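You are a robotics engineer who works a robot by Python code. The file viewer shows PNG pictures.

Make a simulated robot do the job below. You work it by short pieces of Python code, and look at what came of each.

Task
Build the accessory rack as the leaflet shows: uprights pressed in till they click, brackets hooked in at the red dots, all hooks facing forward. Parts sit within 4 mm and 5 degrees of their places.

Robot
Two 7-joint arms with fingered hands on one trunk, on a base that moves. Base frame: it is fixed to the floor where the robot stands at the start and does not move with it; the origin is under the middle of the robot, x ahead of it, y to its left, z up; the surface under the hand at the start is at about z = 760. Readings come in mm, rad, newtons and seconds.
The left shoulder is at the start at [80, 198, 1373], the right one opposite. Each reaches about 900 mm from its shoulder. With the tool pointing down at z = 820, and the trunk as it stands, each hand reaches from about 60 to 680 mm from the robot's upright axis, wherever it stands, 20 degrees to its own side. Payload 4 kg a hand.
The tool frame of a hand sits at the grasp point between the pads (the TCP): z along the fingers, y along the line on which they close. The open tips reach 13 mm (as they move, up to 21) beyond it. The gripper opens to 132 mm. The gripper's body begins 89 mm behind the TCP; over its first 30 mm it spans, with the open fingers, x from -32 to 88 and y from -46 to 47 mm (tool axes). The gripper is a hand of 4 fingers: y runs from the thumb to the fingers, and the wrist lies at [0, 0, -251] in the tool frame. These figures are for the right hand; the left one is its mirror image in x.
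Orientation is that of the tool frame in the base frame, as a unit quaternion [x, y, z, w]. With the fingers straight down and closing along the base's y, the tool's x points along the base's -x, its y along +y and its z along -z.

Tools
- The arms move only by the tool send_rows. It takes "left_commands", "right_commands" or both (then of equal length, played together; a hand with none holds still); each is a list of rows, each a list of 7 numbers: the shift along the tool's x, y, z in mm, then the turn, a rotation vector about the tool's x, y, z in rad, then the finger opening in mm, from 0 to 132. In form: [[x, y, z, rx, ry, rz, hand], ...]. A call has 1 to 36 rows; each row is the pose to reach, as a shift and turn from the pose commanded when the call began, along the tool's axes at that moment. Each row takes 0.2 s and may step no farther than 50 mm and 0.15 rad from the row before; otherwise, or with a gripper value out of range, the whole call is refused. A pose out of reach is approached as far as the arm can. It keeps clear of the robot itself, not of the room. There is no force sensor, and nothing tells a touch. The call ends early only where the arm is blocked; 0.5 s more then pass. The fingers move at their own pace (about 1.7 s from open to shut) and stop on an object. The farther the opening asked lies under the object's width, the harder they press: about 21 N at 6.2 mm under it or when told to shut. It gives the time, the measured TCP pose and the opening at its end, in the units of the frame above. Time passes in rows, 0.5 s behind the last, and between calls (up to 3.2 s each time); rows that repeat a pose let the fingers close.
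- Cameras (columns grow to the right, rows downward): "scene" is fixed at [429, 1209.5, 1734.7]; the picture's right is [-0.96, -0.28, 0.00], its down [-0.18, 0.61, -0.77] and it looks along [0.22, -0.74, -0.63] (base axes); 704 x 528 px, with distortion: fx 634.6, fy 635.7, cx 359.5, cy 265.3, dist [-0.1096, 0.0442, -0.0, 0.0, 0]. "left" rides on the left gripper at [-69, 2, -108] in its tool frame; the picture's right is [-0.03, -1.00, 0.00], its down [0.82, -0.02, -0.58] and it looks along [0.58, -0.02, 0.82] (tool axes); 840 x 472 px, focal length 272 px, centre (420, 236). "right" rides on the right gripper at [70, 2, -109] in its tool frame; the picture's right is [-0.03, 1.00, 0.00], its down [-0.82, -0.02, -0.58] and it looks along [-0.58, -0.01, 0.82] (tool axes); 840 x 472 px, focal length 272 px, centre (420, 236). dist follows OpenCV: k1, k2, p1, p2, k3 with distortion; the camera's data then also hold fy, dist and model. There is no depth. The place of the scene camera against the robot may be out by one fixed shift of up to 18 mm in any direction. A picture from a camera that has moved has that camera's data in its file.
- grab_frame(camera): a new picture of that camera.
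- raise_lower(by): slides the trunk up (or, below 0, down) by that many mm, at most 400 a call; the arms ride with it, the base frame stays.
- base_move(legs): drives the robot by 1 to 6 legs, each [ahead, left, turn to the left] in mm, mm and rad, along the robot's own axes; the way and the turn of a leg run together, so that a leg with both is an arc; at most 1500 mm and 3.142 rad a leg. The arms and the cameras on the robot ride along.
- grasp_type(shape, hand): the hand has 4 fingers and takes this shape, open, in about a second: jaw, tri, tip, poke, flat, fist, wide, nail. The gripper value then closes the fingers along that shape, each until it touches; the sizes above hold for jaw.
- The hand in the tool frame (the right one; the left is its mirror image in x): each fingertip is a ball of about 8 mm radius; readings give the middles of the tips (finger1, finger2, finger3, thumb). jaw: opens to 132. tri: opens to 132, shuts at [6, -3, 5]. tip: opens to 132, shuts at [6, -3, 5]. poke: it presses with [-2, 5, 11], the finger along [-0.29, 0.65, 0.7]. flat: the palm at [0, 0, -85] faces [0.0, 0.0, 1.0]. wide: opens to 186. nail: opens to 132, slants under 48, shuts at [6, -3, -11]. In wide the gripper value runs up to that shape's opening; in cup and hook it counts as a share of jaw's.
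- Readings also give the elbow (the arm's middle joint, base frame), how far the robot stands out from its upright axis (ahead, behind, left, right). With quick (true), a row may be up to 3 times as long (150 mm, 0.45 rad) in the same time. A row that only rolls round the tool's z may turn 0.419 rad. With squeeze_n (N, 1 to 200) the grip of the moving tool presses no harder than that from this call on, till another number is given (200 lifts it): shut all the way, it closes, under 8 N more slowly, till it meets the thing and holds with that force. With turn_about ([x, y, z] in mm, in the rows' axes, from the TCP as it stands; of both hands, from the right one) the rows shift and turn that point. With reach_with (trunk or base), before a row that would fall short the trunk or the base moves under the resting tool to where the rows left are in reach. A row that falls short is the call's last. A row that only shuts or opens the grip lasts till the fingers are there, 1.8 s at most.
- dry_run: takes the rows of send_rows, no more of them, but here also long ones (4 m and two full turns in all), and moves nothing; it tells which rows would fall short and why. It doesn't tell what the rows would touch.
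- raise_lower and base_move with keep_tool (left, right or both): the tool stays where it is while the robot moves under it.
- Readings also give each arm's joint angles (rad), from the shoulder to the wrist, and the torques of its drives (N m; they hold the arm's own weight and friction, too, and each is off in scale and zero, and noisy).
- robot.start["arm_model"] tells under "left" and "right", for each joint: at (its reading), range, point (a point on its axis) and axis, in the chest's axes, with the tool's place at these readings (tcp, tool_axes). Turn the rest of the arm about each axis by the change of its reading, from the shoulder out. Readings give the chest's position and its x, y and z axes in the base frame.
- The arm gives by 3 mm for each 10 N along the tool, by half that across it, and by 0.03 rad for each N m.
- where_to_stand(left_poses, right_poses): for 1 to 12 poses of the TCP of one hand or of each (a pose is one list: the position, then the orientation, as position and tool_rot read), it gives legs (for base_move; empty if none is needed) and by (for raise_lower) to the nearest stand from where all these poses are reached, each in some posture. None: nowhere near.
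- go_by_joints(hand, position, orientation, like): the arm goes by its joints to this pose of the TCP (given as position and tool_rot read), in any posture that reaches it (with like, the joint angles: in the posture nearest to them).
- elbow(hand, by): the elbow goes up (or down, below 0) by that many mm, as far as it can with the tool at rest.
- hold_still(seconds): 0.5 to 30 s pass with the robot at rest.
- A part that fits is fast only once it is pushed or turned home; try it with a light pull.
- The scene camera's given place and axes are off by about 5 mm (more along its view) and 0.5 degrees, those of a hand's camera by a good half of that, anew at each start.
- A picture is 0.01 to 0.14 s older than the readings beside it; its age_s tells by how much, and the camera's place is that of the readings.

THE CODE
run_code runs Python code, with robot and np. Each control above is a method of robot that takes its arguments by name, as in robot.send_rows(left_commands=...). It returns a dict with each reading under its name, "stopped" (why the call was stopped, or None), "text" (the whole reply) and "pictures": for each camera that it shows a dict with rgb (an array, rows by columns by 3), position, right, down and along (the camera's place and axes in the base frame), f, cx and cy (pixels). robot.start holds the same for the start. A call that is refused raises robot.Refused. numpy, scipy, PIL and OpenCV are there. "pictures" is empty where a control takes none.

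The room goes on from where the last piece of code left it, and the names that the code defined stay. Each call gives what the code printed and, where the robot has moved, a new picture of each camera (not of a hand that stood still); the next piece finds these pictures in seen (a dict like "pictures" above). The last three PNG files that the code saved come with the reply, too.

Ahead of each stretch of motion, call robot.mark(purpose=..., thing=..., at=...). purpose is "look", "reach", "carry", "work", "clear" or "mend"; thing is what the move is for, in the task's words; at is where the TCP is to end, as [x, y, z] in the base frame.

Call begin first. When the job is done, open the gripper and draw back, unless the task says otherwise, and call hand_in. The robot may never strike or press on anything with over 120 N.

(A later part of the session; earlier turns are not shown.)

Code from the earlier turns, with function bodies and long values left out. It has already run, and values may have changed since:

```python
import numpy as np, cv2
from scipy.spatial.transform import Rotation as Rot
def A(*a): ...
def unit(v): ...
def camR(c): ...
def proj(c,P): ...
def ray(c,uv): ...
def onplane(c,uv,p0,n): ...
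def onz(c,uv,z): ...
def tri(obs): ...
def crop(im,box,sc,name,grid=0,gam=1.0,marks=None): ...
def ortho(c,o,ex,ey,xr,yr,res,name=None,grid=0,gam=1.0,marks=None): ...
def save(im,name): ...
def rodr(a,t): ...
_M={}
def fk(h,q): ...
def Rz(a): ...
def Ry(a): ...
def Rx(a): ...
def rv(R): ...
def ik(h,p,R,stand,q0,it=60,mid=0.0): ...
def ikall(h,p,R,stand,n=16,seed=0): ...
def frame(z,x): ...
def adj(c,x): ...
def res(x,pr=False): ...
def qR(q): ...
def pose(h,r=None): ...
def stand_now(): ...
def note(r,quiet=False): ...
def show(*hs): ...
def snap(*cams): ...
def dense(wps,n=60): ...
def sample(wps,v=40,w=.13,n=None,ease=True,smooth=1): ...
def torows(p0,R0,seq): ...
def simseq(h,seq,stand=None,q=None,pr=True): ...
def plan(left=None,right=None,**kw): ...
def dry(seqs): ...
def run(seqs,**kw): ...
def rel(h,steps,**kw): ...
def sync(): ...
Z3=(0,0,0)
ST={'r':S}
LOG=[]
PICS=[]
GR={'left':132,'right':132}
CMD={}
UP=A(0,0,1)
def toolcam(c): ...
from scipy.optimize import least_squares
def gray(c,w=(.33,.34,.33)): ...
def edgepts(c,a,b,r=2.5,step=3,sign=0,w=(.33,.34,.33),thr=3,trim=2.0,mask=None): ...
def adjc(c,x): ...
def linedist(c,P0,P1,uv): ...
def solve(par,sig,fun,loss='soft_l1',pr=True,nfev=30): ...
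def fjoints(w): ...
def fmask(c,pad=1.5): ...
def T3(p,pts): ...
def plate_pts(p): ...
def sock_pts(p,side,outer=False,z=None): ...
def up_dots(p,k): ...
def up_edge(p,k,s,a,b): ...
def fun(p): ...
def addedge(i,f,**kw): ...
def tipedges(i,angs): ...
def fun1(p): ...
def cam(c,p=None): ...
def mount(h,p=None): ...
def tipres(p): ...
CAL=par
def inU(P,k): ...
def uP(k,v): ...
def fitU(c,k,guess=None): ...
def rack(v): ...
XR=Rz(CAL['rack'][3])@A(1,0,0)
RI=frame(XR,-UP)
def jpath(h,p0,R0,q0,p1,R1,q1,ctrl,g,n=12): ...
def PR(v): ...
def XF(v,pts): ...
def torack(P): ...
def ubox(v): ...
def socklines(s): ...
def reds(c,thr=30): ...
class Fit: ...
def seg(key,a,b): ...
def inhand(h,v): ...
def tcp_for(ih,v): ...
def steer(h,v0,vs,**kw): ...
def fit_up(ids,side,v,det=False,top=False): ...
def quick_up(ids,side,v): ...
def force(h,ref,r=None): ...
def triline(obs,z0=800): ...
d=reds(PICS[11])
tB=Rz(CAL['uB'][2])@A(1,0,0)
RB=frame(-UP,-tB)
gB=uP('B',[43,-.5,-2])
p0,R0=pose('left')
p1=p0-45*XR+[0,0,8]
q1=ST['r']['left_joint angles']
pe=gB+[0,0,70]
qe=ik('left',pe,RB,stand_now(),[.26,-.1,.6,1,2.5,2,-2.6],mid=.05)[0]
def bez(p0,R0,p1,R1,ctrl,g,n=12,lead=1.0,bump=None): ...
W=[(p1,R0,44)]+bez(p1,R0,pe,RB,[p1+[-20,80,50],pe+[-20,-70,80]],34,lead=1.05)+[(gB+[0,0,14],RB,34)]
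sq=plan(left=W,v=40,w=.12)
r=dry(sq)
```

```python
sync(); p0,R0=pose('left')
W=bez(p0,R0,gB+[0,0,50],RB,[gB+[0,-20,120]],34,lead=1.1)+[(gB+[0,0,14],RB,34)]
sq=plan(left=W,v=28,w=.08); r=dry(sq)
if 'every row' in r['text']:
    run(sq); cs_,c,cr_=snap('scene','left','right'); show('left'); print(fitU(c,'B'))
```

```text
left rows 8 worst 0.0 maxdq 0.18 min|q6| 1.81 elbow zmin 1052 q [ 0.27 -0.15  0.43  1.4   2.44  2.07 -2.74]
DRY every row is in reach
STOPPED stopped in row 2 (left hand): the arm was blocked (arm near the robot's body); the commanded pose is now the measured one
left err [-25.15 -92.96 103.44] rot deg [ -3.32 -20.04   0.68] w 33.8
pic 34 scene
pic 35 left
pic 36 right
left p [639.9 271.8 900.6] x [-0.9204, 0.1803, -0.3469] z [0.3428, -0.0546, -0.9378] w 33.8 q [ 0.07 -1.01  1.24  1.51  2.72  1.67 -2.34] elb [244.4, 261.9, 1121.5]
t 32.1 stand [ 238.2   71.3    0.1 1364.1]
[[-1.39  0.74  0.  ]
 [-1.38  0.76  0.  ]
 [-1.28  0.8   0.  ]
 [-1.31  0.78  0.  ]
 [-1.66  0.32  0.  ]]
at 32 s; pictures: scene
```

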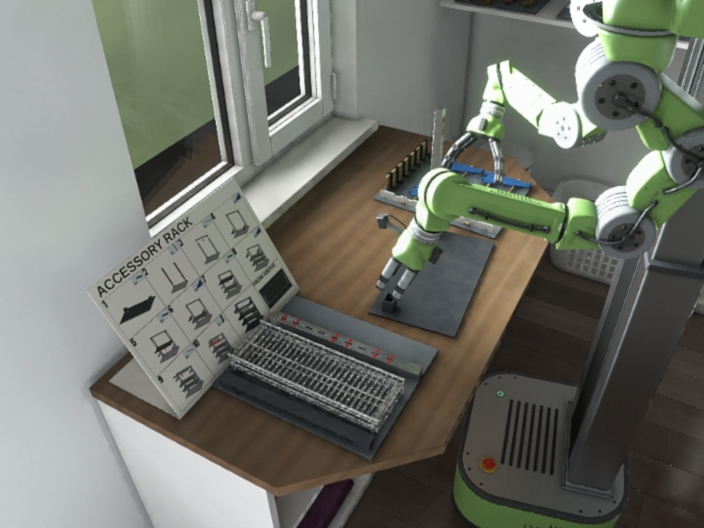

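```python
def run(seqs,**kw):
    n=max(len(s) for s in seqs.values()); base={h:pose(h) for h in seqs}
    k=int(np.ceil(n/36)); m=int(np.ceil(n/k))
    for i in range(0,n,m):
        r=note(robot.send_rows(**{h+'_commands':torows(*base[h],s[i:i+m]) for h,s in seqs.items()},**kw))
        for h,s in seqs.items():
            e=s[i:i+m][-1]; base[h]=(e[0],e[1]); GR[h]=e[2]; CMD[h]=base[h]
        if r.get('stopped'): break
    for h in seqs:
        p,R=pose(h); print(h,'err',p-CMD[h][0],'rot deg',np.degrees(rv(R@CMD[h][1].T)),'w',r[h+'_gripper_width'])
    if r.get('stopped'): sync()
    return r
def simseq(h,seq,stand=None,q=None,pr=True):
    stand=stand or stand_now(); q=np.array(ST['r'][h+'_joint angles'] if q is None else q); worst=0;mx=0;zmin=9e9;j6=9;body=9e9; rg=_M[h]['rng']; lim=9
    for i,(p,R,g) in enumerate(seq):
        q2,e,pts=ik(h,p,R,stand,q,mid=.02); worst=max(worst,e); mx=max(mx,np.abs(q2-q).max()); q=q2; zmin=min(zmin,pts[3][2]); j6=min(j6,abs(q[5]))
        pc=fk(h,q)[2]; b=min(np.hypot(max(x[0]+70,0),abs(x[1])-100) for x in pc[2:4]); body=min(body,b); lim=min(lim,np.min(rg[4:,1]-np.abs(q[4:])))
        if pr==2: print(i,p,q,round(e,1),pts[3],round(b))
    if pr: print(h,'rows',len(seq),'worst',round(worst,1),'maxdq',round(mx,2),'min|q6|',round(j6,2),'wristlim',round(lim,2),'elbow zmin',round(zmin),'body',round(body),'q',q)
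    return q,worst,mx
sync(); p0,R0=pose('left'); show()
W=[(p0+[25,0,-8],Rot.from_rotvec(rv(RB@R0.T)*.4).as_matrix()@R0,34)]; W+=bez(*W[0][:2],gB+[0,0,50],RB,[A(700,280,885),gB+[10,0,105]],34,lead=2)+[(gB+[0,0,14],RB,34)]
sq=plan(left=W,v=28,w=.08); simseq('left',sq['left'],pr=2); r=dry(sq)
if 'every row' in r['text']:
    run(sq); cs_,c,cr_=snap('scene','left','right'); show('left'); print(fitU(c,'B'))
```

```text
left p [639.9 271.8 900.6] x [-0.9204, 0.1803, -0.3469] z [0.3428, -0.0546, -0.9378] w 33.8 q [ 0.07 -1.01  1.24  1.51  2.72  1.67 -2.34] elb [244.4, 261.9, 1121.5]
right p [ 557.3 -234.2  881.7] x [-0.2093, -0.7933, -0.5717] z [0.148, 0.5522, -0.8205] w 131.8 q [ 0.88 -0.63  1.12  1.16  2.6   2.61 -1.56] elb [323.8, -135.6, 1097.3]
t 32.1 stand [ 238.2   71.3    0.1 1364.1]
0 [647.94 271.8  898.03] [ 0.06 -0.9   1.19  1.49  2.65  1.78 -2.37] 0.0 [ 267.12  266.37 1109.13] 92
1 [661.54 273.58 893.88] [ 0.05 -0.75  1.15  1.41  2.56  1.93 -2.43] 0.0 [ 299.75  268.42 1100.81] 99
2 [673.68 281.61 890.08] [ 0.06 -0.62  1.11  1.33  2.48  2.06 -2.51] 0.0 [ 331.13  270.07 1096.48] 106
3 [680.54 298.1  886.04] [ 0.09 -0.5   1.07  1.25  2.4   2.17 -2.62] 0.0 [ 357.46  273.03 1095.13] 114
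4 [680.81 320.01 879.81] [ 0.14 -0.4   1.03  1.18  2.33  2.26 -2.73] 0.0 [ 377.56  277.77 1094.82] 122
5 [676.37 341.81 868.5 ] [ 0.2  -0.37  0.95  1.21  2.33  2.25 -2.78] 0.0 [ 376.95  281.37 1087.3 ] 124
6 [670.31 357.25 850.16] [ 0.24 -0.34  0.86  1.25  2.36  2.2  -2.8 ] 0.0 [ 373.11  283.24 1077.91] 126
7 [666.2  363.66 827.79] [ 0.26 -0.31  0.76  1.27  2.4   2.13 -2.78] 0.0 [ 369.83  283.55 1068.75] 131
8 [665.05 364.76 806.47] [ 0.27 -0.27  0.67  1.28  2.44  2.06 -2.74] 0.0 [ 368.83  283.49 1061.52] 137
9 [665.05 364.76 797.16] [ 0.27 -0.24  0.61  1.29  2.46  2.04 -2.72] 0.0 [ 368.95  283.52 1057.78] 140
left rows 10 worst 0.0 maxdq 0.15 min|q6| 1.78 wristlim 0.21 elbow zmin 1058 body 92 q [ 0.27 -0.24  0.61  1.29  2.46  2.04 -2.72]
left rows 10 worst 0.0 maxdq 0.15 min|q6| 1.78 wristlim 0.21 elbow zmin 1058 body 92 q [ 0.27 -0.24  0.61  1.29  2.46  2.04 -2.72]
DRY every row is in reach
left err [ 1.15 -0.76  1.54] rot deg [-0.11  0.01  0.17] w 33.8
pic 37 scene
pic 38 left
pic 39 right
left p [666.2 364.  798.7] x [-0.98, 0.199, -0.0002] z [-0.0002, -0.002, -1.0] w 33.8 q [ 0.27 -0.45  1.11  0.86  2.57  1.84 -2.62] elb [370.7, 285.5, 1099.6]
t 34.6 stand [ 237.8   71.4    0.1 1364.7]
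[[-2.24  0.62  0.  ]
 [-2.21  0.7   0.  ]
 [-1.73  0.51  0.  ]
 [-1.69  0.62  0.  ]
 [-1.55  0.47  0.  ]
 [-1.52  0.65  0.  ]]
at 35 s; pictures: scene, left
```

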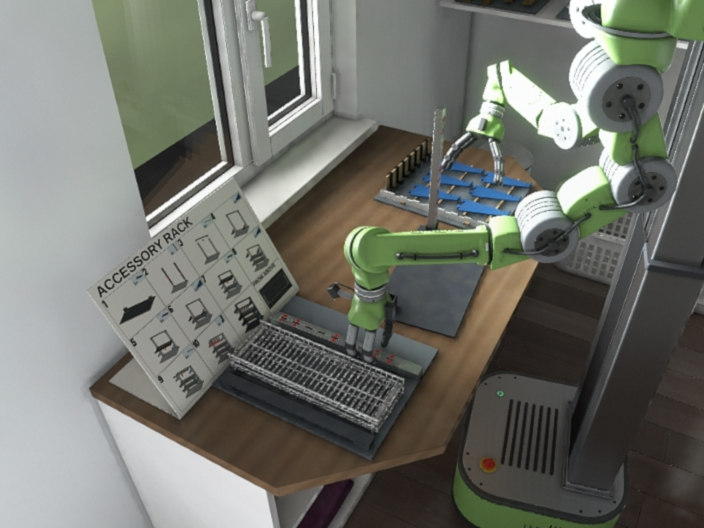

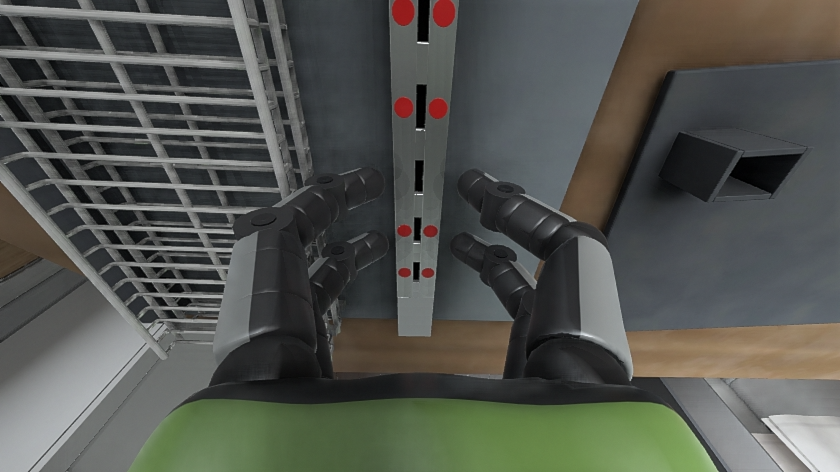

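```python
rel('left',[((-.5,.3,-10),Z3,34),((-1,.5,-15.5),Z3,34),((-1,.5,-15.5),Z3,0)])
c=snap('left'); print(ST['r']['left_fingertips'])
p0,R0=pose('left'); p1=p0+[0,-3,55]; pe=rack([-7.5,150,33.5+110+22])
W=[(p0+[0,0,20],R0,0),(p1,R0,0)]+bez(p1,R0,pe+[0,0,10],RI,[p1+[25,-50,70],pe+[25,10,50]],0,bump=(-24,0,0))+[(pe,RI,0)]
sq=plan(left=W,v=28,w=.075); simseq('left',sq['left'],pr=2); r=dry(sq)
print(min(min((p+R@A(110,0,7))[2],(p+R@A(-240,0,7))[2]) for p,R,g in sq['left'][4:]))
```

```text
left p [664.9 366.  783.1] err [0.85 0.74 1.44] rot deg [-0.01 -0.11  0.17] w 21.7
pic 40 left
[[-18.1, 18.5, 6.6], [18.5, 19.4, 5.9], [17.7, -19.3, 5.7], [-18.2, -20.1, 5.3]]
0 [664.9 366.  799.8] [ 0.27 -0.42  1.04  0.93  2.55  1.87 -2.64] 0.0 [ 371.55  284.58 1095.5 ] 114
1 [665.27 363.32 824.41] [ 0.26 -0.44  1.04  1.02  2.49  1.99 -2.69] 0.0 [ 368.82  283.39 1095.25] 113
2 [666.62 359.15 840.83] [ 0.24 -0.47  1.02  1.14  2.46  2.02 -2.68] 0.0 [ 357.93  279.51 1090.69] 110
3 [668.76 353.71 850.29] [ 0.21 -0.5   0.96  1.28  2.45  1.99 -2.63] 0.0 [ 342.12  274.68 1083.34] 107
4 [670.97 347.72 857.85] [ 0.17 -0.53  0.9   1.4   2.44  1.94 -2.57] 0.0 [ 327.    271.02 1076.58] 106
5 [672.97 341.42 865.46] [ 0.13 -0.54  0.84  1.51  2.43  1.89 -2.49] 0.0 [ 312.33  268.63 1070.96] 107
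6 [674.75 334.8  873.11] [ 0.08 -0.56  0.78  1.61  2.42  1.83 -2.41] 0.0 [ 298.17  267.63 1066.5 ] 108
7 [676.31 327.81 880.81] [ 0.03 -0.58  0.72  1.7   2.4   1.77 -2.31] 0.0 [ 284.52  268.08 1063.07] 111
8 [677.65 320.48 888.54] [-0.03 -0.59  0.67  1.77  2.37  1.71 -2.21] 0.0 [ 271.77  270.18 1060.63] 114
9 [678.76 312.81 896.28] [-0.08 -0.6   0.62  1.84  2.34  1.65 -2.1 ] 0.0 [ 259.79  273.74 1059.03] 119
10 [679.61 304.81 903.98] [-0.15 -0.61  0.57  1.89  2.3   1.59 -1.99] 0.0 [ 249.26  278.95 1058.13] 124
11 [680.2  296.51 911.57] [-0.21 -0.62  0.53  1.93  2.26  1.54 -1.87] 0.0 [ 239.56  285.24 1057.86] 129
12 [680.48 288.   918.93] [-0.28 -0.63  0.49  1.97  2.2   1.48 -1.74] 0.0 [ 231.68  292.86 1057.98] 136
13 [680.43 279.39 925.87] [-0.33 -0.64  0.45  2.    2.15  1.43 -1.61] 0.0 [ 223.92  300.91 1058.71] 141
14 [680.04 270.85 932.27] [-0.39 -0.65  0.42  2.02  2.1   1.37 -1.48] 0.0 [ 217.57  309.68 1059.75] 147
15 [679.32 262.6  937.92] [-0.44 -0.67  0.38  2.04  2.05  1.31 -1.36] 0.0 [ 211.03  318.51 1061.4 ] 152
16 [678.3  254.79 942.71] [-0.48 -0.68  0.35  2.06  2.01  1.24 -1.23] 0.0 [ 204.87  327.35 1063.48] 157
17 [677.02 247.55 946.56] [-0.52 -0.69  0.32  2.06  1.96  1.17 -1.1 ] 0.0 [ 198.65  335.85 1066.03] 161
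18 [675.49 240.99 949.43] [-0.54 -0.71  0.29  2.07  1.92  1.08 -0.96] 0.0 [ 192.12  343.55 1069.01] 164
19 [673.77 235.11 951.36] [-0.56 -0.72  0.26  2.07  1.87  0.99 -0.82] 0.0 [ 185.75  350.2  1072.09] 166
20 [671.87 229.94 952.33] [-0.56 -0.73  0.22  2.06  1.8   0.89 -0.68] 0.0 [ 178.91  354.99 1075.22] 166
21 [669.81 225.44 952.42] [-0.55 -0.74  0.19  2.04  1.71  0.79 -0.51] 0.0 [ 172.18  357.62 1077.91] 166
22 [667.61 221.62 951.63] [-0.53 -0.73  0.15  2.02  1.6   0.68 -0.32] 0.0 [ 165.19  357.21 1079.95] 163
23 [665.27 218.43 950.  ] [-0.49 -0.72  0.11  2.    1.42  0.57 -0.08] 0.0 [ 158.27  353.23 1080.93] 159
24 [662.8  215.88 947.51] [-0.43 -0.7   0.05  1.98  1.15  0.48  0.23] 0.0 [ 151.81  345.12 1080.58] 152
25 [660.38 213.98 944.46] [-0.36 -0.66 -0.02  1.95  0.74  0.43  0.66] 0.0 [ 146.54  332.15 1078.98] 144
26 [658.26 212.5  941.48] [-0.29 -0.64 -0.05  1.92  0.38  0.44  0.99] 0.0 [ 144.76  320.72 1077.3 ] 137
27 [658.26 212.5  931.74] [-0.29 -0.64 -0.03  1.86  0.34  0.47  1.02] 0.0 [ 148.53  319.59 1075.27] 137
left rows 28 worst 0.0 maxdq 0.42 min|q6| 0.43 wristlim 0.31 elbow zmin 1058 body 106 q [-0.29 -0.64 -0.03  1.86  0.34  0.47  1.02]
left rows 28 worst 0.0 maxdq 0.42 min|q6| 0.43 wristlim 0.31 elbow zmin 1058 body 106 q [-0.29 -0.64 -0.03  1.86  0.34  0.47  1.02]
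DRY every row is in reach
821.7400785371823
at 36 s; pictures: scene, left
```

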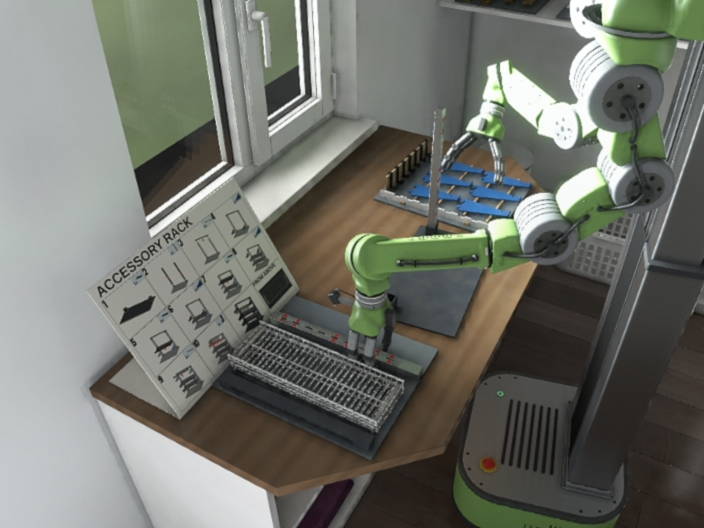

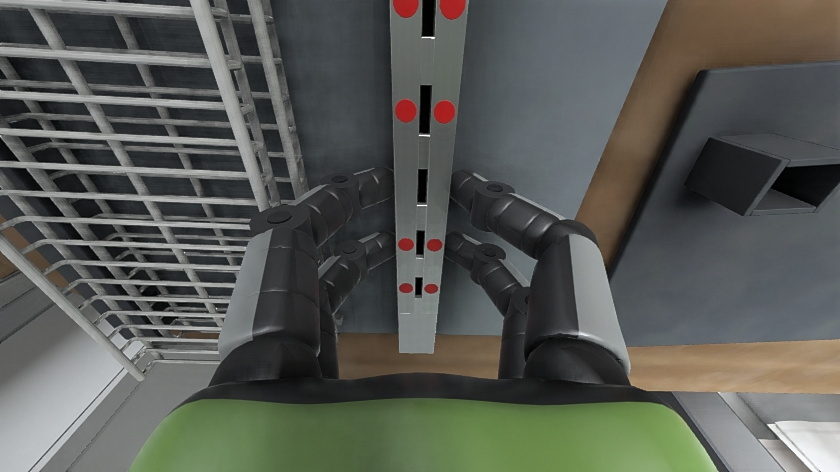

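```python
def slow(seqs,mq=.2):
    n=len(next(iter(seqs.values()))); k=np.ones(n,int); st=stand_now()
    for h,s in seqs.items():
        q=np.array(ST['r'][h+'_joint angles'])
        for i,(p,R,g) in enumerate(s):
            q2=ik(h,p,R,st,q,mid=.02)[0]; 
            if i: k[i]=max(k[i],int(np.ceil(np.abs(q2-q).max()/mq)))
            q=q2
    out={}
    for h,s in seqs.items():
        o=[];p0,R0=pose(h)
        for (p,R,g),m in zip(s,k):
            for f in np.arange(1,m+1)/m: o.append([p0+(p-p0)*f,Rot.from_rotvec(rv(R@R0.T)*f).as_matrix()@R0,g])
            p0,R0=p,R
        out[h]=o
    return out
sq=slow(plan(left=W,v=30,w=.09),.22); r=dry(sq)
if 'every row' in r['text']:
    robot.mark(purpose='carry',thing='second upright',at=rack([-7,150,110]).round().tolist())
    run(sq); ids=[c['id'] for c in snap('scene','left','right')]; show('left')
```

```text
left rows 29 worst 0.0 maxdq 0.21 min|q6| 0.43 wristlim 0.31 elbow zmin 1060 body 105 q [-0.29 -0.66  0.02  1.84  0.34  0.47  1.02]
DRY every row is in reach
STOPPED stopped in row 7 (right hand): the arm was blocked; the commanded pose is now the measured one
left err [ 13.04 133.3  -71.94] rot deg [17.94 78.84  2.95] w 20.1
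pic 41 scene
pic 42 left
pic 43 right
left p [671.3 345.8 859.8] x [-0.969, 0.189, -0.1592] z [0.1815, 0.1073, -0.9775] w 20.1 q [ 0.16 -0.72  1.23  1.17  2.51  1.79 -2.47] elb [319.3, 269.9, 1107.7]
t 38.4 stand [ 238.2   71.5    0.1 1365. ]
at 38 s; pictures: scene, left
```

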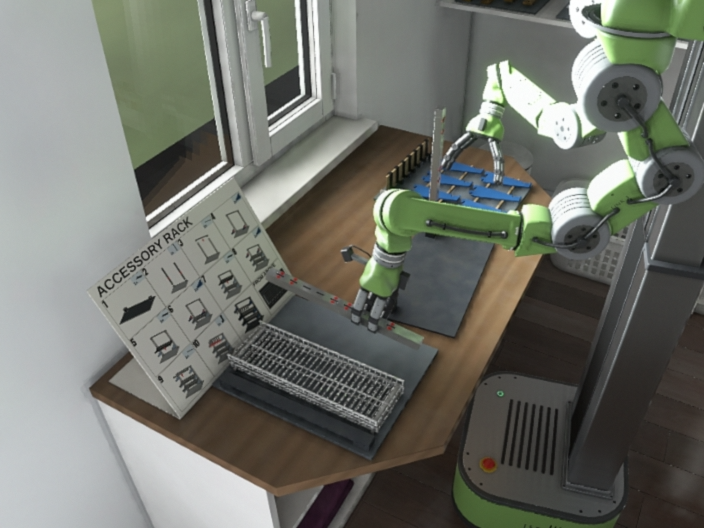

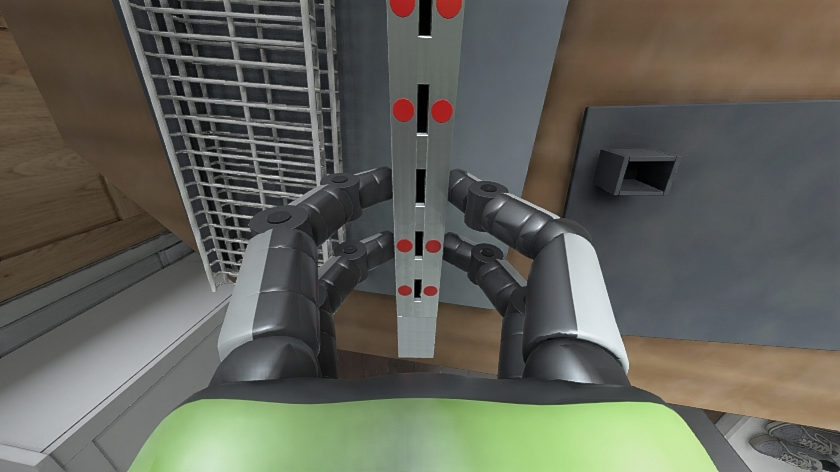

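```python
print(ST['r']['text'])
for l in LOG[-8:]: print(l['time_s'],l['right_position'],l['right_joint angles'],l['right_joint torques'],l['chest position'],l['left_gripper_width'])
print(fk('right',ST['r']['right_joint angles'])[2])
save(np.hstack([crop(PICS[i],(360,90,480,370),4.5,None,gam=.7) for i in(14,40,42)]),'a.png')
```

```text
time_s: 38.4
left_position: [671.3, 345.8, 859.8]
left_tool_rot: [0.09, 0.99, 0.062, 0.086]
left_gripper_width: 20.1
left_shape: jaw
left_fingertips: [[-17.5, 17.9, 5.0], [18.1, 17.6, 3.7], [17.0, -16.9, 4.1], [-17.6, -16.4, 4.7]]
left_joint angles: [0.161, -0.716, 1.227, 1.169, 2.508, 1.787, -2.47]
left_joint torques: [-2.96, 4.17, 11.55, 6.82, 0.11, -0.4, 0.05]
left_elbow: [319.3, 269.9, 1107.7]
right_position: [560.1, -234.9, 880.2]
right_tool_rot: [-0.582, 0.756, 0.182, 0.238]
right_gripper_width: 131.8
right_shape: jaw
right_fingertips: [[17.6, 73.9, 4.1], [-18.4, 73.6, 5.1], [-18.0, -74.7, 4.7], [17.7, -74.2, 5.3]]
right_joint angles: [0.883, -0.634, 1.131, 1.155, 2.597, 2.616, -1.566]
right_joint torques: [-0.47, 4.92, 8.73, 6.21, 0.55, 0.57, -0.07]
right_elbow: [324.6, -136.5, 1097.5]
left joints allow a turn about the tool's z of: [0.0, -5.585]
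trunk travel left (down, up): [-773.0, 67.0]
robot x, y, heading: [237.6, 71.2, 0.002]
stands out: [505.0, 275.0, 332.0, 502.0]
chest position: [238.2, 71.5, 1365.0]
chest axes: [[1.0, 0.0014, -0.0014], [-0.0014, 1.0, 0.0], [0.0014, 0.0, 1.0]]
stopped in row 7 (right hand): the arm was blocked; the commanded pose is now the measured one
25.1 [555.8, -234.2, 881.5] [0.883, -0.614, 1.093, 1.168, 2.609, 2.599, -1.557] [-0.82, 5.38, 8.47, 6.11, 0.56, 0.55, -0.07] [236.1, 72.4, 1369.0] 22.7
26.0 [558.7, -235.5, 879.7] [0.883, -0.616, 1.096, 1.168, 2.606, 2.604, -1.559] [-0.95, 4.95, 8.66, 6.19, 0.59, 0.53, -0.03] [238.9, 68.0, 1367.5] 22.7
27.4 [559.1, -235.0, 879.5] [0.883, -0.614, 1.094, 1.168, 2.608, 2.602, -1.559] [-0.39, 5.25, 8.34, 5.97, 0.57, 0.56, -0.07] [237.0, 70.5, 1369.4] 44.1
30.7 [557.1, -234.4, 881.9] [0.885, -0.623, 1.11, 1.157, 2.613, 2.595, -1.555] [-0.81, 5.69, 8.13, 6.1, 0.68, 0.46, -0.01] [235.9, 70.5, 1369.2] 33.8
32.1 [557.3, -234.2, 881.7] [0.883, -0.628, 1.121, 1.155, 2.604, 2.606, -1.56] [-0.56, 5.28, 8.35, 5.91, 0.64, 0.57, -0.06] [238.2, 71.3, 1364.1] 33.8
34.6 [559.6, -234.6, 880.3] [0.885, -0.635, 1.133, 1.157, 2.597, 2.618, -1.567] [-0.48, 5.15, 8.26, 6.01, 0.58, 0.53, -0.04] [237.8, 71.4, 1364.7] 33.8
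36.2 [559.6, -234.7, 880.2] [0.883, -0.634, 1.133, 1.155, 2.597, 2.618, -1.567] [-0.47, 5.18, 8.37, 5.78, 0.6, 0.53, -0.08] [237.5, 71.2, 1364.7] 21.7
38.4 [560.1, -234.9, 880.2] [0.883, -0.634, 1.131, 1.155, 2.597, 2.616, -1.566] [-0.47, 4.92, 8.73, 6.21, 0.55, 0.57, -0.07] [238.2, 71.5, 1365.0] 20.1
[[  78.5  -197.2   100.3 ]
 [  78.61 -197.2     0.3 ]
 [  15.53 -120.36 -135.14]
 [  86.65 -206.76 -265.51]
 [ 150.28 -284.22 -293.36]
 [ 281.63 -443.96 -276.29]
 [ 292.05 -405.24 -333.67]]
at 38 s; pictures: a.png
```

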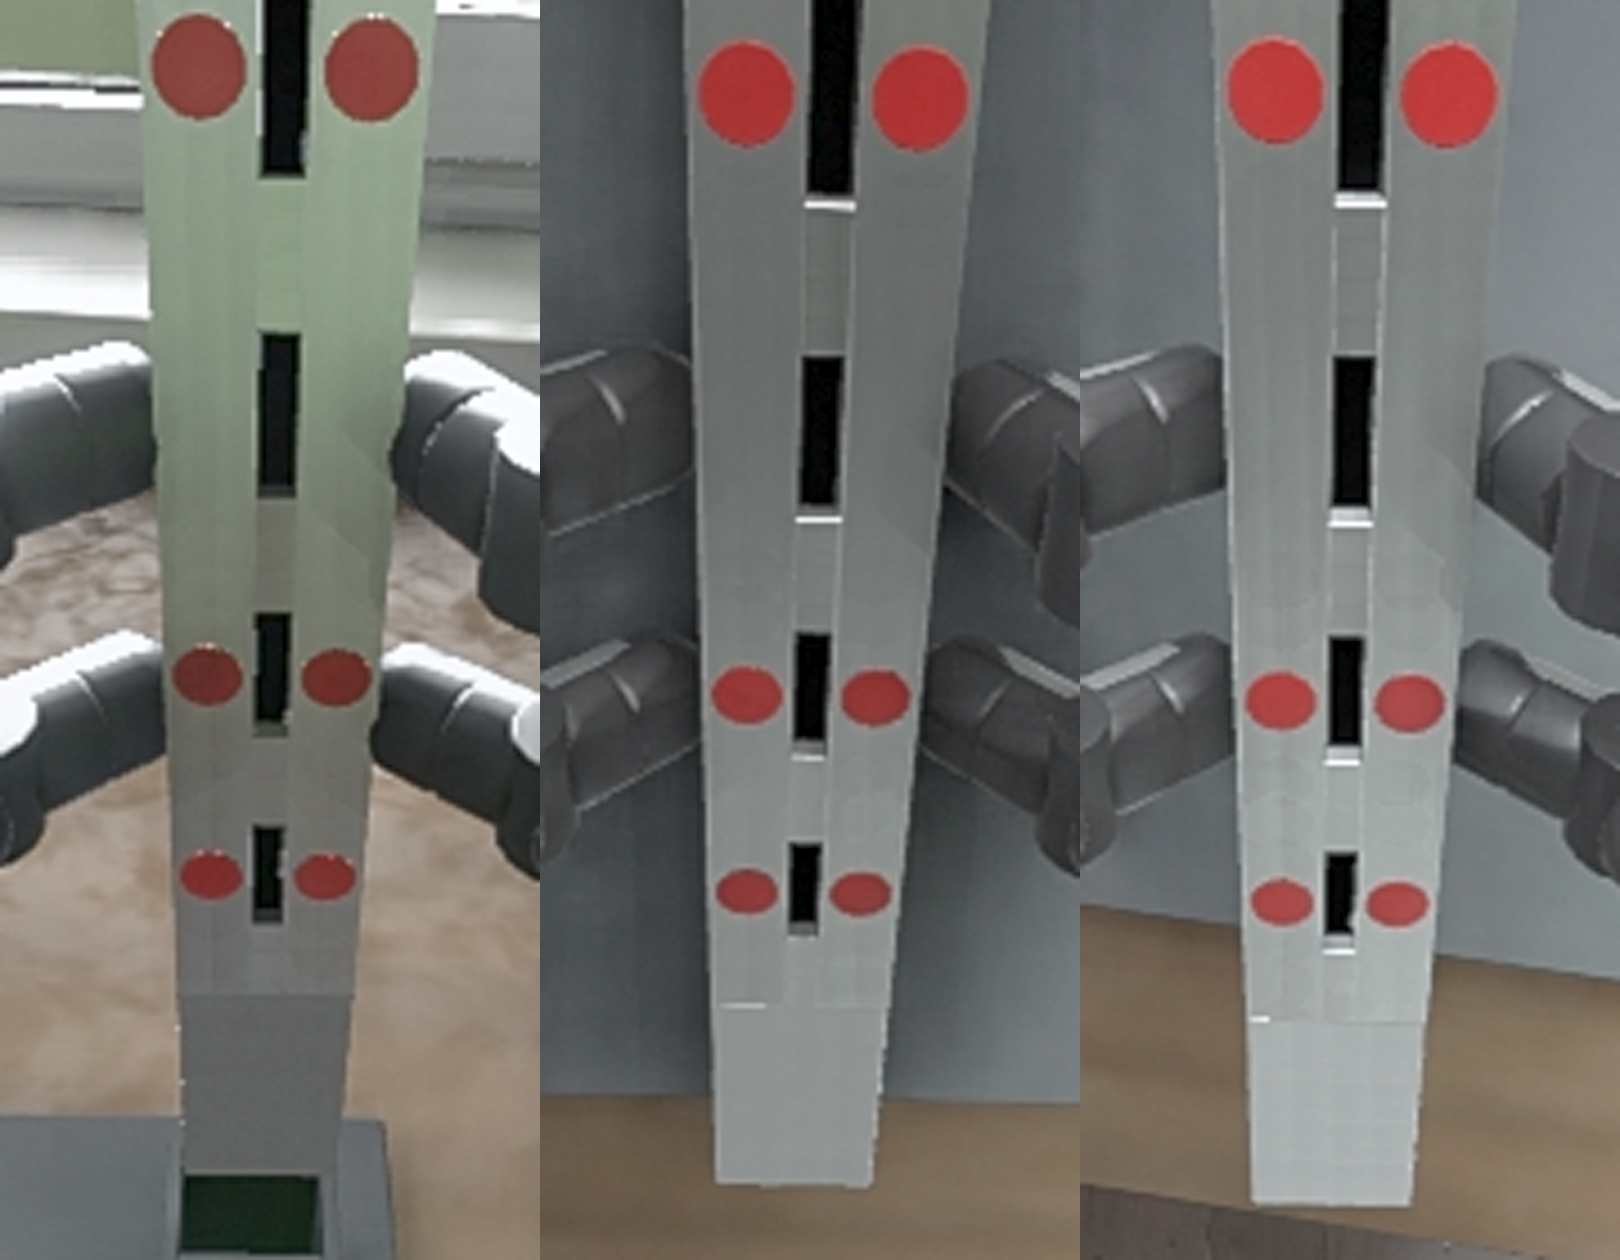

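```python
sync(); p0,R0=pose('left')
hd=Rz(86)@A(1,0,0); zv=hd*np.sin(np.radians(35))-UP*np.cos(np.radians(35)); RV2=frame(zv,-hd)
p1=A(700,290,895); R1=Rot.from_rotvec(rv(RI@R0.T)*.1).as_matrix()@R0@Rx(-10)
W=[(p1,R1,0)]+bez(p1,R1,pe+[0,0,10],RI,[p1+[5,-45,40],pe+[25,10,35]],0,bump=(-17,0,0))+[(pe,RI,0)]
sq=plan(left=W,v=30,w=.09); n=len(sq['left'])
sr=plan(right=[(A(685,-235,900),RV2,132)],v=25)['right']; sq['right']=sr+[sr[-1]]*(n-len(sr))
sq=slow(sq,.22); simseq('left',sq['left'],pr=2); r=dry(sq)
print(min(min((p+R@A(110,0,7))[2],(p+R@A(-240,0,7))[2]) for p,R,g in sq['left']))
if 'every row' in r['text']:
    robot.mark(purpose='carry',thing='second upright',at=rack([-7,150,110]).round().tolist())
    run(sq); ids=[c['id'] for c in snap('scene','left','right')]; show()
```

```text
0 [678.   332.77 868.02] [ 0.09 -0.68  1.14  1.26  2.46  1.8  -2.4 ] 0.0 [ 317.2   269.47 1100.3 ] 98
1 [689.09 311.16 881.67] [-0.02 -0.66  1.07  1.37  2.38  1.8  -2.28] 0.0 [ 312.65  269.52 1092.51] 110
2 [697.43 293.19 893.56] [-0.13 -0.64  0.99  1.45  2.29  1.79 -2.17] 0.0 [ 309.74  270.34 1085.43] 121
3 [700.4  282.26 902.06] [-0.2  -0.63  0.91  1.55  2.25  1.75 -2.08] 0.0 [ 299.13  272.92 1078.33] 128
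4 [700.45 274.97 908.82] [-0.26 -0.63  0.83  1.63  2.2   1.7  -1.97] 0.0 [ 286.76  277.27 1072.37] 134
5 [700.04 267.96 915.41] [-0.32 -0.64  0.76  1.71  2.15  1.64 -1.86] 0.0 [ 275.75  282.92 1067.69] 140
6 [699.07 261.25 921.79] [-0.38 -0.64  0.69  1.77  2.09  1.59 -1.74] 0.0 [ 265.91  289.71 1064.17] 146
7 [697.53 254.85 927.84] [-0.44 -0.64  0.62  1.82  2.03  1.53 -1.61] 0.0 [ 256.76  297.52 1061.74] 152
8 [695.46 248.76 933.47] [-0.49 -0.64  0.56  1.86  1.97  1.48 -1.48] 0.0 [ 248.17  306.19 1060.34] 157
9 [692.92 243.05 938.52] [-0.54 -0.65  0.51  1.89  1.92  1.41 -1.35] 0.0 [ 239.78  315.55 1059.99] 161
10 [689.96 237.83 942.8 ] [-0.58 -0.66  0.45  1.92  1.87  1.34 -1.21] 0.0 [ 231.18  325.42 1060.73] 166
11 [686.66 233.2  946.1 ] [-0.61 -0.68  0.4   1.95  1.83  1.26 -1.06] 0.0 [ 221.69  335.41 1062.71] 170
12 [683.15 229.17 948.37] [-0.62 -0.7   0.36  1.97  1.79  1.16 -0.92] 0.0 [ 211.57  344.83 1065.73] 172
13 [679.55 225.63 949.77] [-0.63 -0.71  0.31  1.98  1.74  1.05 -0.76] 0.0 [ 201.32  352.87 1069.35] 173
14 [675.9  222.55 950.29] [-0.62 -0.73  0.26  1.98  1.67  0.93 -0.59] 0.0 [ 190.96  358.61 1073.13] 172
15 [672.22 219.91 949.86] [-0.59 -0.74  0.22  1.98  1.58  0.8  -0.4 ] 0.0 [ 179.87  360.74 1076.77] 170
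16 [670.37 218.76 949.27] [-0.57 -0.74  0.2   1.97  1.52  0.73 -0.29] 0.0 [ 174.36  360.1  1078.4 ] 167
17 [668.52 217.61 948.68] [-0.54 -0.74  0.17  1.96  1.44  0.67 -0.17] 0.0 [ 169.09  358.36 1079.65] 165
18 [666.66 216.59 947.71] [-0.51 -0.73  0.15  1.95  1.33  0.6  -0.02] 0.0 [ 163.76  355.07 1080.51] 161
19 [664.81 215.56 946.74] [-0.48 -0.73  0.12  1.94  1.2   0.55  0.14] 0.0 [ 158.77  350.46 1080.88] 157
20 [663.64 215.   945.9 ] [-0.45 -0.72  0.1   1.93  1.08  0.51  0.28] 0.0 [ 155.56  346.23 1080.97] 154
21 [662.47 214.44 945.06] [-0.41 -0.71  0.08  1.92  0.95  0.48  0.43] 0.0 [ 152.62  341.36 1080.82] 150
22 [661.31 213.87 944.22] [-0.38 -0.7   0.07  1.91  0.79  0.46  0.59] 0.0 [ 150.03  335.86 1080.47] 146
23 [659.79 213.18 942.98] [-0.34 -0.69  0.05  1.89  0.59  0.45  0.79] 0.0 [ 147.63  329.19 1079.85] 142
24 [658.26 212.5  941.74] [-0.3  -0.68  0.03  1.87  0.39  0.45  0.99] 0.0 [ 145.9   321.84 1079.11] 137
25 [658.26 212.5  931.74] [-0.3  -0.67  0.04  1.83  0.35  0.48  1.01] 0.0 [ 149.74  320.67 1076.87] 138
left rows 26 worst 0.0 maxdq 0.21 min|q6| 0.45 wristlim 0.4 elbow zmin 1060 body 98 q [-0.3  -0.67  0.04  1.83  0.35  0.48  1.01]
left rows 26 worst 0.0 maxdq 0.21 min|q6| 0.45 wristlim 0.4 elbow zmin 1060 body 98 q [-0.3  -0.67  0.04  1.83  0.35  0.48  1.01]
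right rows 26 worst 0.0 maxdq 0.1 min|q6| 2.64 wristlim 0.03 elbow zmin 1077 body 96 q [ 0.62  0.06  0.52  1.2   2.46  2.83 -1.61]
DRY every row is in reach
left fingertips at the last pose, as now bent (base frame): [[664.0, 229.0, 950.0], [663.0, 228.0, 914.0], [659.0, 194.0, 914.0], [659.0, 194.0, 950.0]]
right fingertips at the last pose, as now bent (base frame): [[609.0, -241.0, 886.0], [611.0, -212.0, 907.0], [758.0, -222.0, 907.0], [756.0, -251.0, 886.0]]
821.7400785371823
STOPPED stopped in row 2 (right hand): the arm was blocked; the commanded pose is now the measured one
left err [ 13.34 133.4  -71.64] rot deg [17.85 78.85  3.22] w 20.1
right err [-124.5    0.1  -19.9] rot deg [ -0.15  -0.08 -10.85] w 131.8
pic 44 scene
pic 45 left
pic 46 right
left p [671.6 345.9 860.1] x [-0.9697, 0.1852, -0.1593] z [0.1815, 0.1097, -0.9773] w 20.1 q [ 0.16 -0.71  1.23  1.17  2.5   1.79 -2.47] elb [320.7, 267.2, 1107.6]
right p [ 560.5 -234.9  880.1] x [-0.2093, -0.7933, -0.5717] z [0.148, 0.5522, -0.8205] w 131.8 q [ 0.88 -0.63  1.13  1.16  2.6   2.62 -1.56] elb [328.0, -136.1, 1095.4]
t 39.2 stand [ 237.8   71.4    0.1 1364.6]
at 39 s; pictures: scene
```

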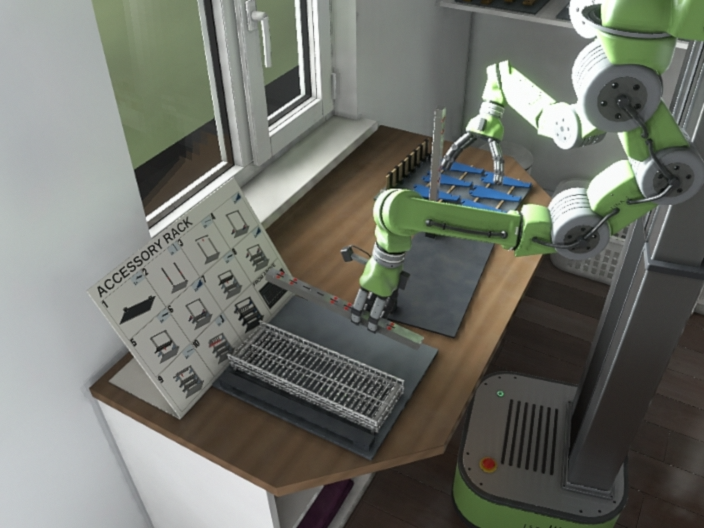

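```python
print(ST['r']['text'][-400:])
robot.mark(purpose='mend',thing='right arm, folded too near the trunk',at=pose('right')[0].round().tolist())
try:
    r=note(robot.elbow(hand='right',by=-35)); sync(); show(); print(r['text'][-300:])
except robot.Refused as e: print('refused',e)
```

```text
ts allow a turn about the tool's z of: [4.712, -1.396]
trunk travel left (down, up): [-773.0, 67.0]
robot x, y, heading: [237.6, 71.2, 0.002]
stands out: [505.0, 275.0, 332.0, 502.0]
chest position: [237.8, 71.4, 1364.6]
chest axes: [[1.0, 0.0013, -0.0012], [-0.0013, 1.0, 0.0001], [0.0012, -0.0001, 1.0]]
stopped in row 2 (right hand): the arm was blocked; the commanded pose is now the measured one
STOPPED stopped (left hand): the arm was blocked; the commanded pose is now the measured one
left p [671.6 346.  860. ] x [-0.9697, 0.1852, -0.1593] z [0.1815, 0.1097, -0.9773] w 20.1 q [ 0.16 -0.71  1.23  1.16  2.5   1.79 -2.47] elb [320.7, 267.2, 1107.6]
right p [ 559.8 -234.8  879.5] x [-0.2093, -0.7933, -0.5717] z [0.148, 0.5522, -0.8205] w 131.8 q [ 0.88 -0.63  1.13  1.16  2.59  2.62 -1.57] elb [325.5, -138.0, 1097.8]
t 39.9 stand [ 237.8   71.4    0.1 1364.6]
.0, 67.0]
robot x, y, heading: [237.6, 71.2, 0.002]
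stands out: [505.0, 275.0, 332.0, 503.0]
chest position: [237.8, 71.4, 1364.6]
chest axes: [[1.0, 0.0013, -0.0011], [-0.0013, 1.0, 0.0001], [0.0011, -0.0001, 1.0]]
stopped (left hand): the arm was blocked; the commanded pose is now the measured one
at 40 s; pictures: scene
```

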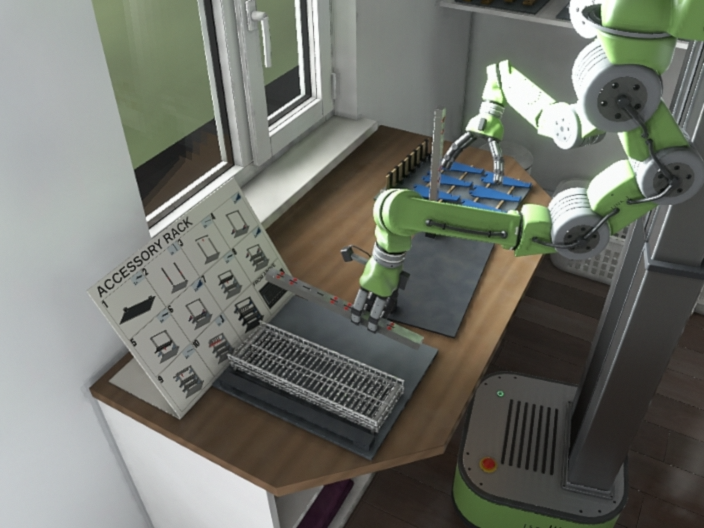

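```python
for l in LOG[-9:]: print(l['time_s'],l['left_joint angles'],l['left_joint torques'],'|',l['right_joint torques'])
print(ST['r']['text'])
c=snap('scene'); st=stand_now()
mk=[proj(cam(c),Rz(st[2])@p+A(st[0],st[1],st[3])) for p in fk('left',ST['r']['left_joint angles'])[2]]
crop(c,(520,0,704,290),5,'a.png',gam=.7,marks=mk)
crop(PICS[37],(520,0,704,290),5,'b.png',gam=.7)
```

```text
26.0 [-1.401, -0.066, 0.431, 0.693, 0.951, 1.593, 0.052] [0.28, 12.09, 12.05, 8.89, -3.21, 0.74, 0.02] | [-0.95, 4.95, 8.66, 6.19, 0.59, 0.53, -0.03]
27.4 [-1.401, -0.051, 0.421, 0.681, 0.944, 1.597, 0.061] [-0.39, 8.1, 7.26, 5.11, -0.79, 0.05, 0.0] | [-0.39, 5.25, 8.34, 5.97, 0.57, 0.56, -0.07]
30.7 [0.066, -1.031, 1.248, 1.504, 2.737, 1.632, -2.32] [-0.55, 1.68, 7.79, 6.47, 0.1, -0.34, 0.08] | [-0.81, 5.69, 8.13, 6.1, 0.68, 0.46, -0.01]
32.1 [0.073, -1.014, 1.243, 1.508, 2.721, 1.665, -2.34] [-0.11, 1.0, 7.59, 6.88, 0.26, -0.23, 0.04] | [-0.56, 5.28, 8.35, 5.91, 0.64, 0.57, -0.06]
34.6 [0.269, -0.449, 1.112, 0.857, 2.566, 1.84, -2.621] [-0.14, 6.68, 9.58, 6.48, 0.15, -0.11, 0.1] | [-0.48, 5.15, 8.26, 6.01, 0.58, 0.53, -0.04]
36.2 [0.274, -0.426, 1.066, 0.843, 2.588, 1.787, -2.602] [-0.69, 6.68, 8.23, 5.11, 0.09, -0.03, 0.09] | [-0.47, 5.18, 8.37, 5.78, 0.6, 0.53, -0.08]
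38.4 [0.161, -0.716, 1.227, 1.169, 2.508, 1.787, -2.47] [-2.96, 4.17, 11.55, 6.82, 0.11, -0.4, 0.05] | [-0.47, 4.92, 8.73, 6.21, 0.55, 0.57, -0.07]
39.2 [0.159, -0.712, 1.229, 1.168, 2.505, 1.789, -2.466] [-2.38, 4.36, 11.05, 6.97, -0.02, -0.27, 0.01] | [-0.36, 5.76, 8.76, 5.78, 0.49, 0.58, -0.11]
39.9 [0.159, -0.714, 1.23, 1.164, 2.505, 1.789, -2.466] [-2.28, 3.96, 11.11, 6.94, 0.02, -0.34, 0.05] | [-0.47, 5.39, 8.3, 5.94, 0.56, 0.53, -0.05]
time_s: 39.9
left_position: [671.6, 346.0, 860.0]
left_tool_rot: [0.088, 0.99, 0.063, 0.086]
left_gripper_width: 20.1
left_shape: jaw
left_fingertips: [[-17.5, 17.9, 5.0], [18.1, 17.6, 3.7], [17.0, -16.9, 4.1], [-17.6, -16.4, 4.7]]
left_joint angles: [0.159, -0.714, 1.23, 1.164, 2.505, 1.789, -2.466]
left_joint torques: [-2.28, 3.96, 11.11, 6.94, 0.02, -0.34, 0.05]
left_elbow: [320.7, 267.2, 1107.6]
right_position: [559.8, -234.8, 879.5]
right_tool_rot: [-0.582, 0.756, 0.182, 0.238]
right_gripper_width: 131.8
right_shape: jaw
right_fingertips: [[17.6, 73.9, 4.1], [-18.4, 73.6, 5.1], [-18.0, -74.7, 4.7], [17.7, -74.2, 5.3]]
right_joint angles: [0.881, -0.628, 1.129, 1.155, 2.594, 2.621, -1.567]
right_joint torques: [-0.47, 5.39, 8.3, 5.94, 0.56, 0.53, -0.05]
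right_elbow: [325.5, -138.0, 1097.8]
right hand out of reach, approached as far as the arm can: row 1
trunk travel left (down, up): [-773.0, 67.0]
robot x, y, heading: [237.6, 71.2, 0.002]
stands out: [505.0, 275.0, 332.0, 503.0]
chest position: [237.8, 71.4, 1364.6]
chest axes: [[1.0, 0.0013, -0.0011], [-0.0013, 1.0, 0.0001], [0.0011, -0.0001, 1.0]]
stopped (left hand): the arm was blocked; the commanded pose is now the measured one
pic 47 scene
at 40 s; pictures: a.png, b.png
```

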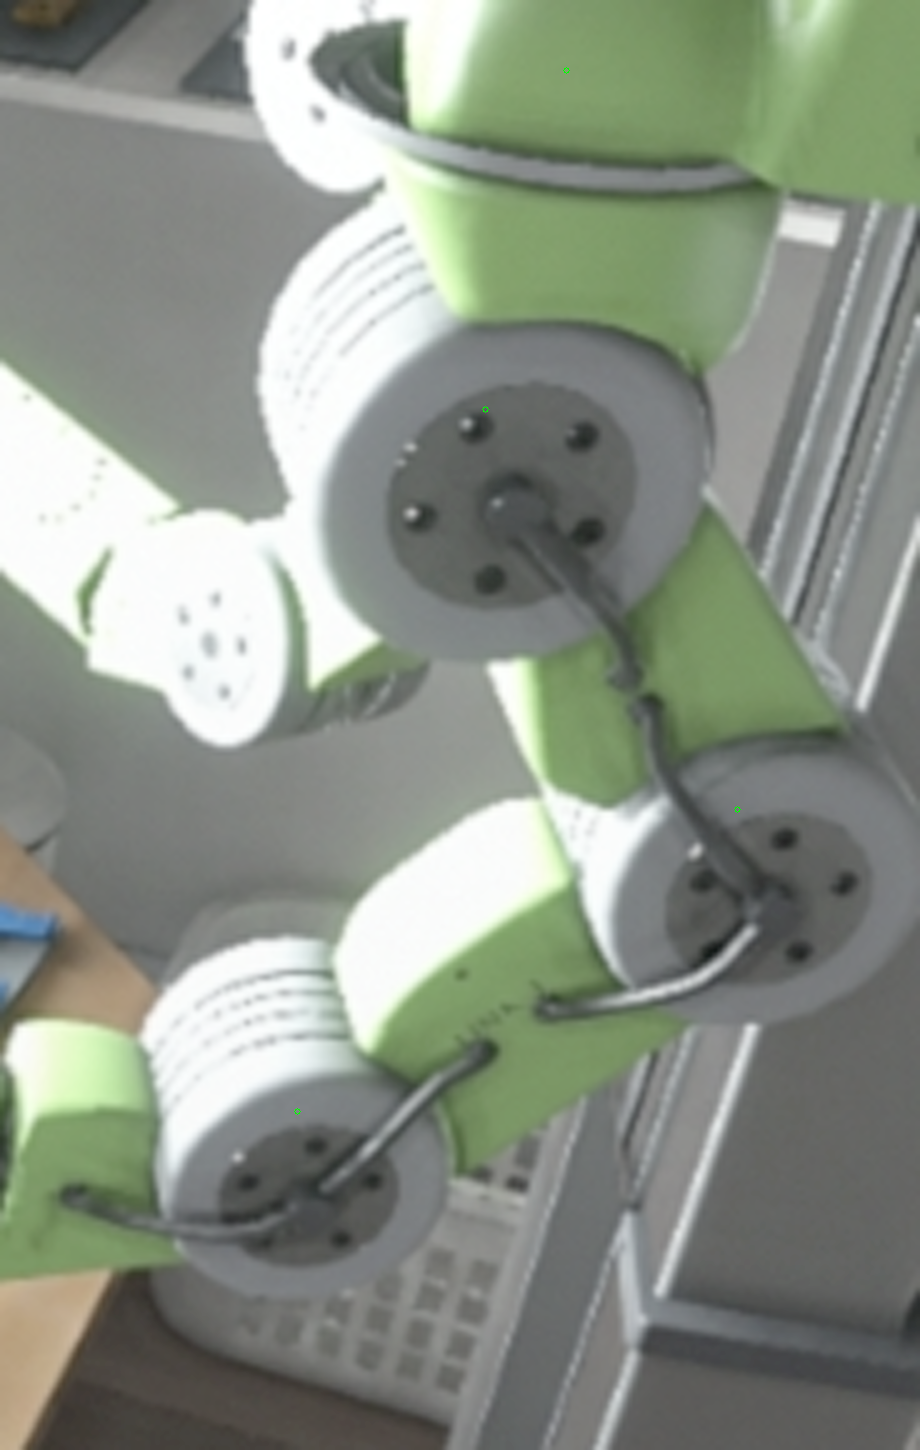

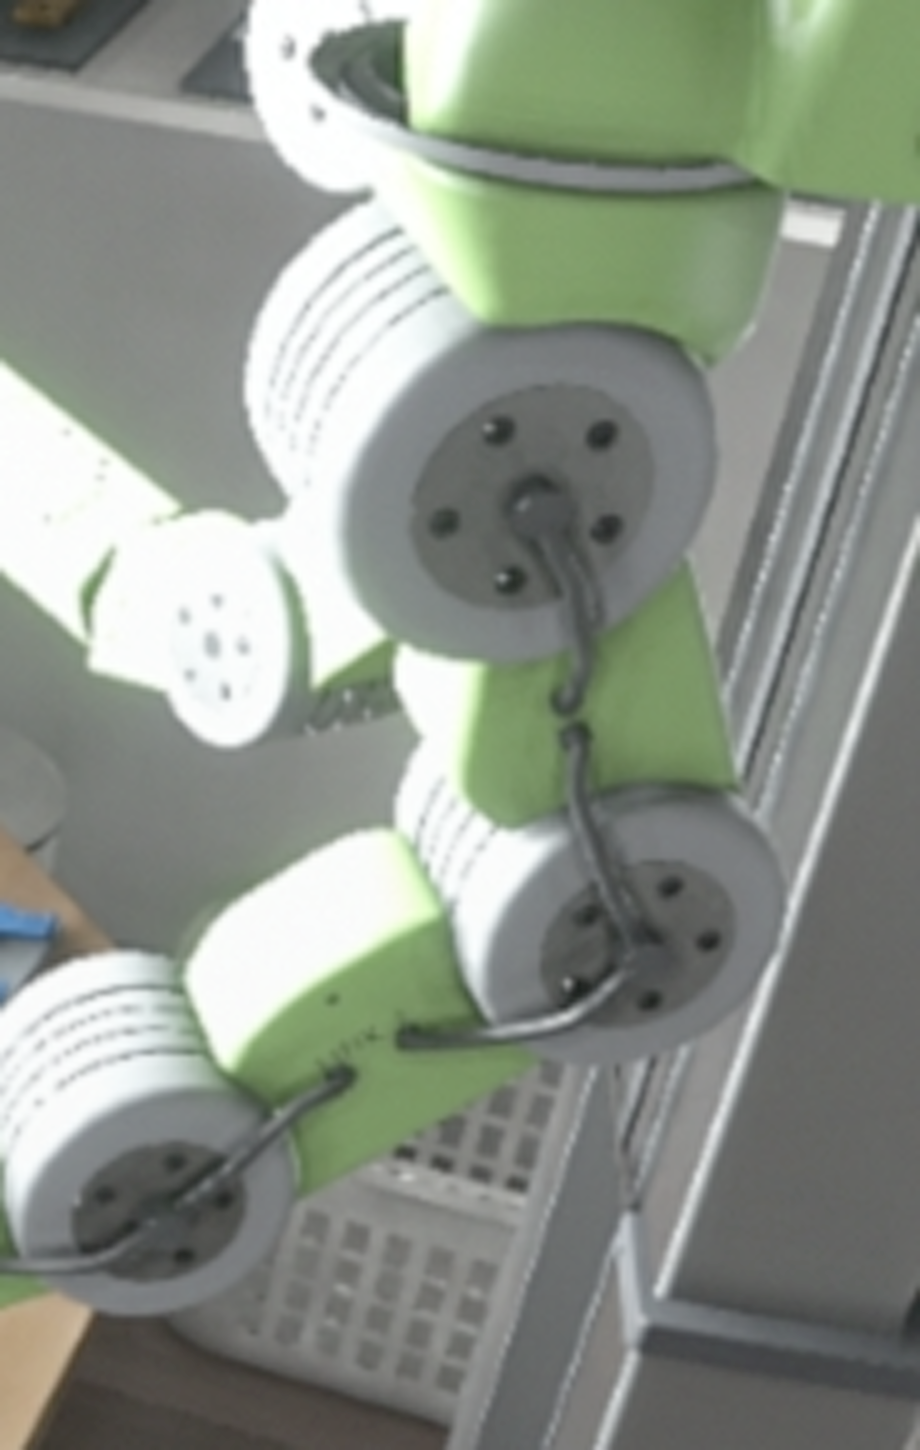

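```python
sync(); p0,R0=pose('left'); d=Rz(9)@A(1,0,0)
robot.mark(purpose='mend',thing='left arm, folded too near the trunk',at=(p0+d*45).round().tolist())
r=rel('left',[(d*8,Z3,0),(d*20+UP*2,Z3,0),(d*35+UP*6,Z3,0),(d*45+UP*10,Z3,0)])
show(); print(ST['r']['left_joint torques'],ST['r']['right_joint torques']); print(r['text'][-300:])
```

```text
left p [715.1 351.4 870.2] err [-0.95 -1.64  0.2 ] rot deg [-0.1   0.02 -0.12] w 20.1
left p [715.1 351.4 870.2] x [-0.9693, 0.187, -0.1594] z [0.1815, 0.1075, -0.9775] w 20.1 q [ 0.15 -0.53  1.21  1.03  2.49  1.83 -2.48] elb [364.2, 276.2, 1110.6]
right p [ 559.7 -234.6  879.4] x [-0.2093, -0.7933, -0.5717] z [0.148, 0.5522, -0.8205] w 131.8 q [ 0.88 -0.63  1.13  1.16  2.59  2.62 -1.57] elb [325.6, -135.9, 1098.0]
t 41.2 stand [ 239.1   70.8    0.1 1362.6]
[0.08, 8.02, 10.48, 7.22, 0.12, -0.42, 0.09] [-0.63, 4.6, 8.93, 5.71, 0.55, 0.62, -0.09]
low a turn about the tool's z of: [0.524, -5.585]
trunk travel left (down, up): [-773.0, 67.0]
robot x, y, heading: [237.6, 71.2, 0.002]
stands out: [550.0, 275.0, 338.0, 503.0]
chest position: [239.1, 70.8, 1362.6]
chest axes: [[1.0, 0.0014, -0.0016], [-0.0014, 1.0, 0.0001], [0.0016, -0.0001, 1.0]]
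at 41 s; pictures: scene, left
```

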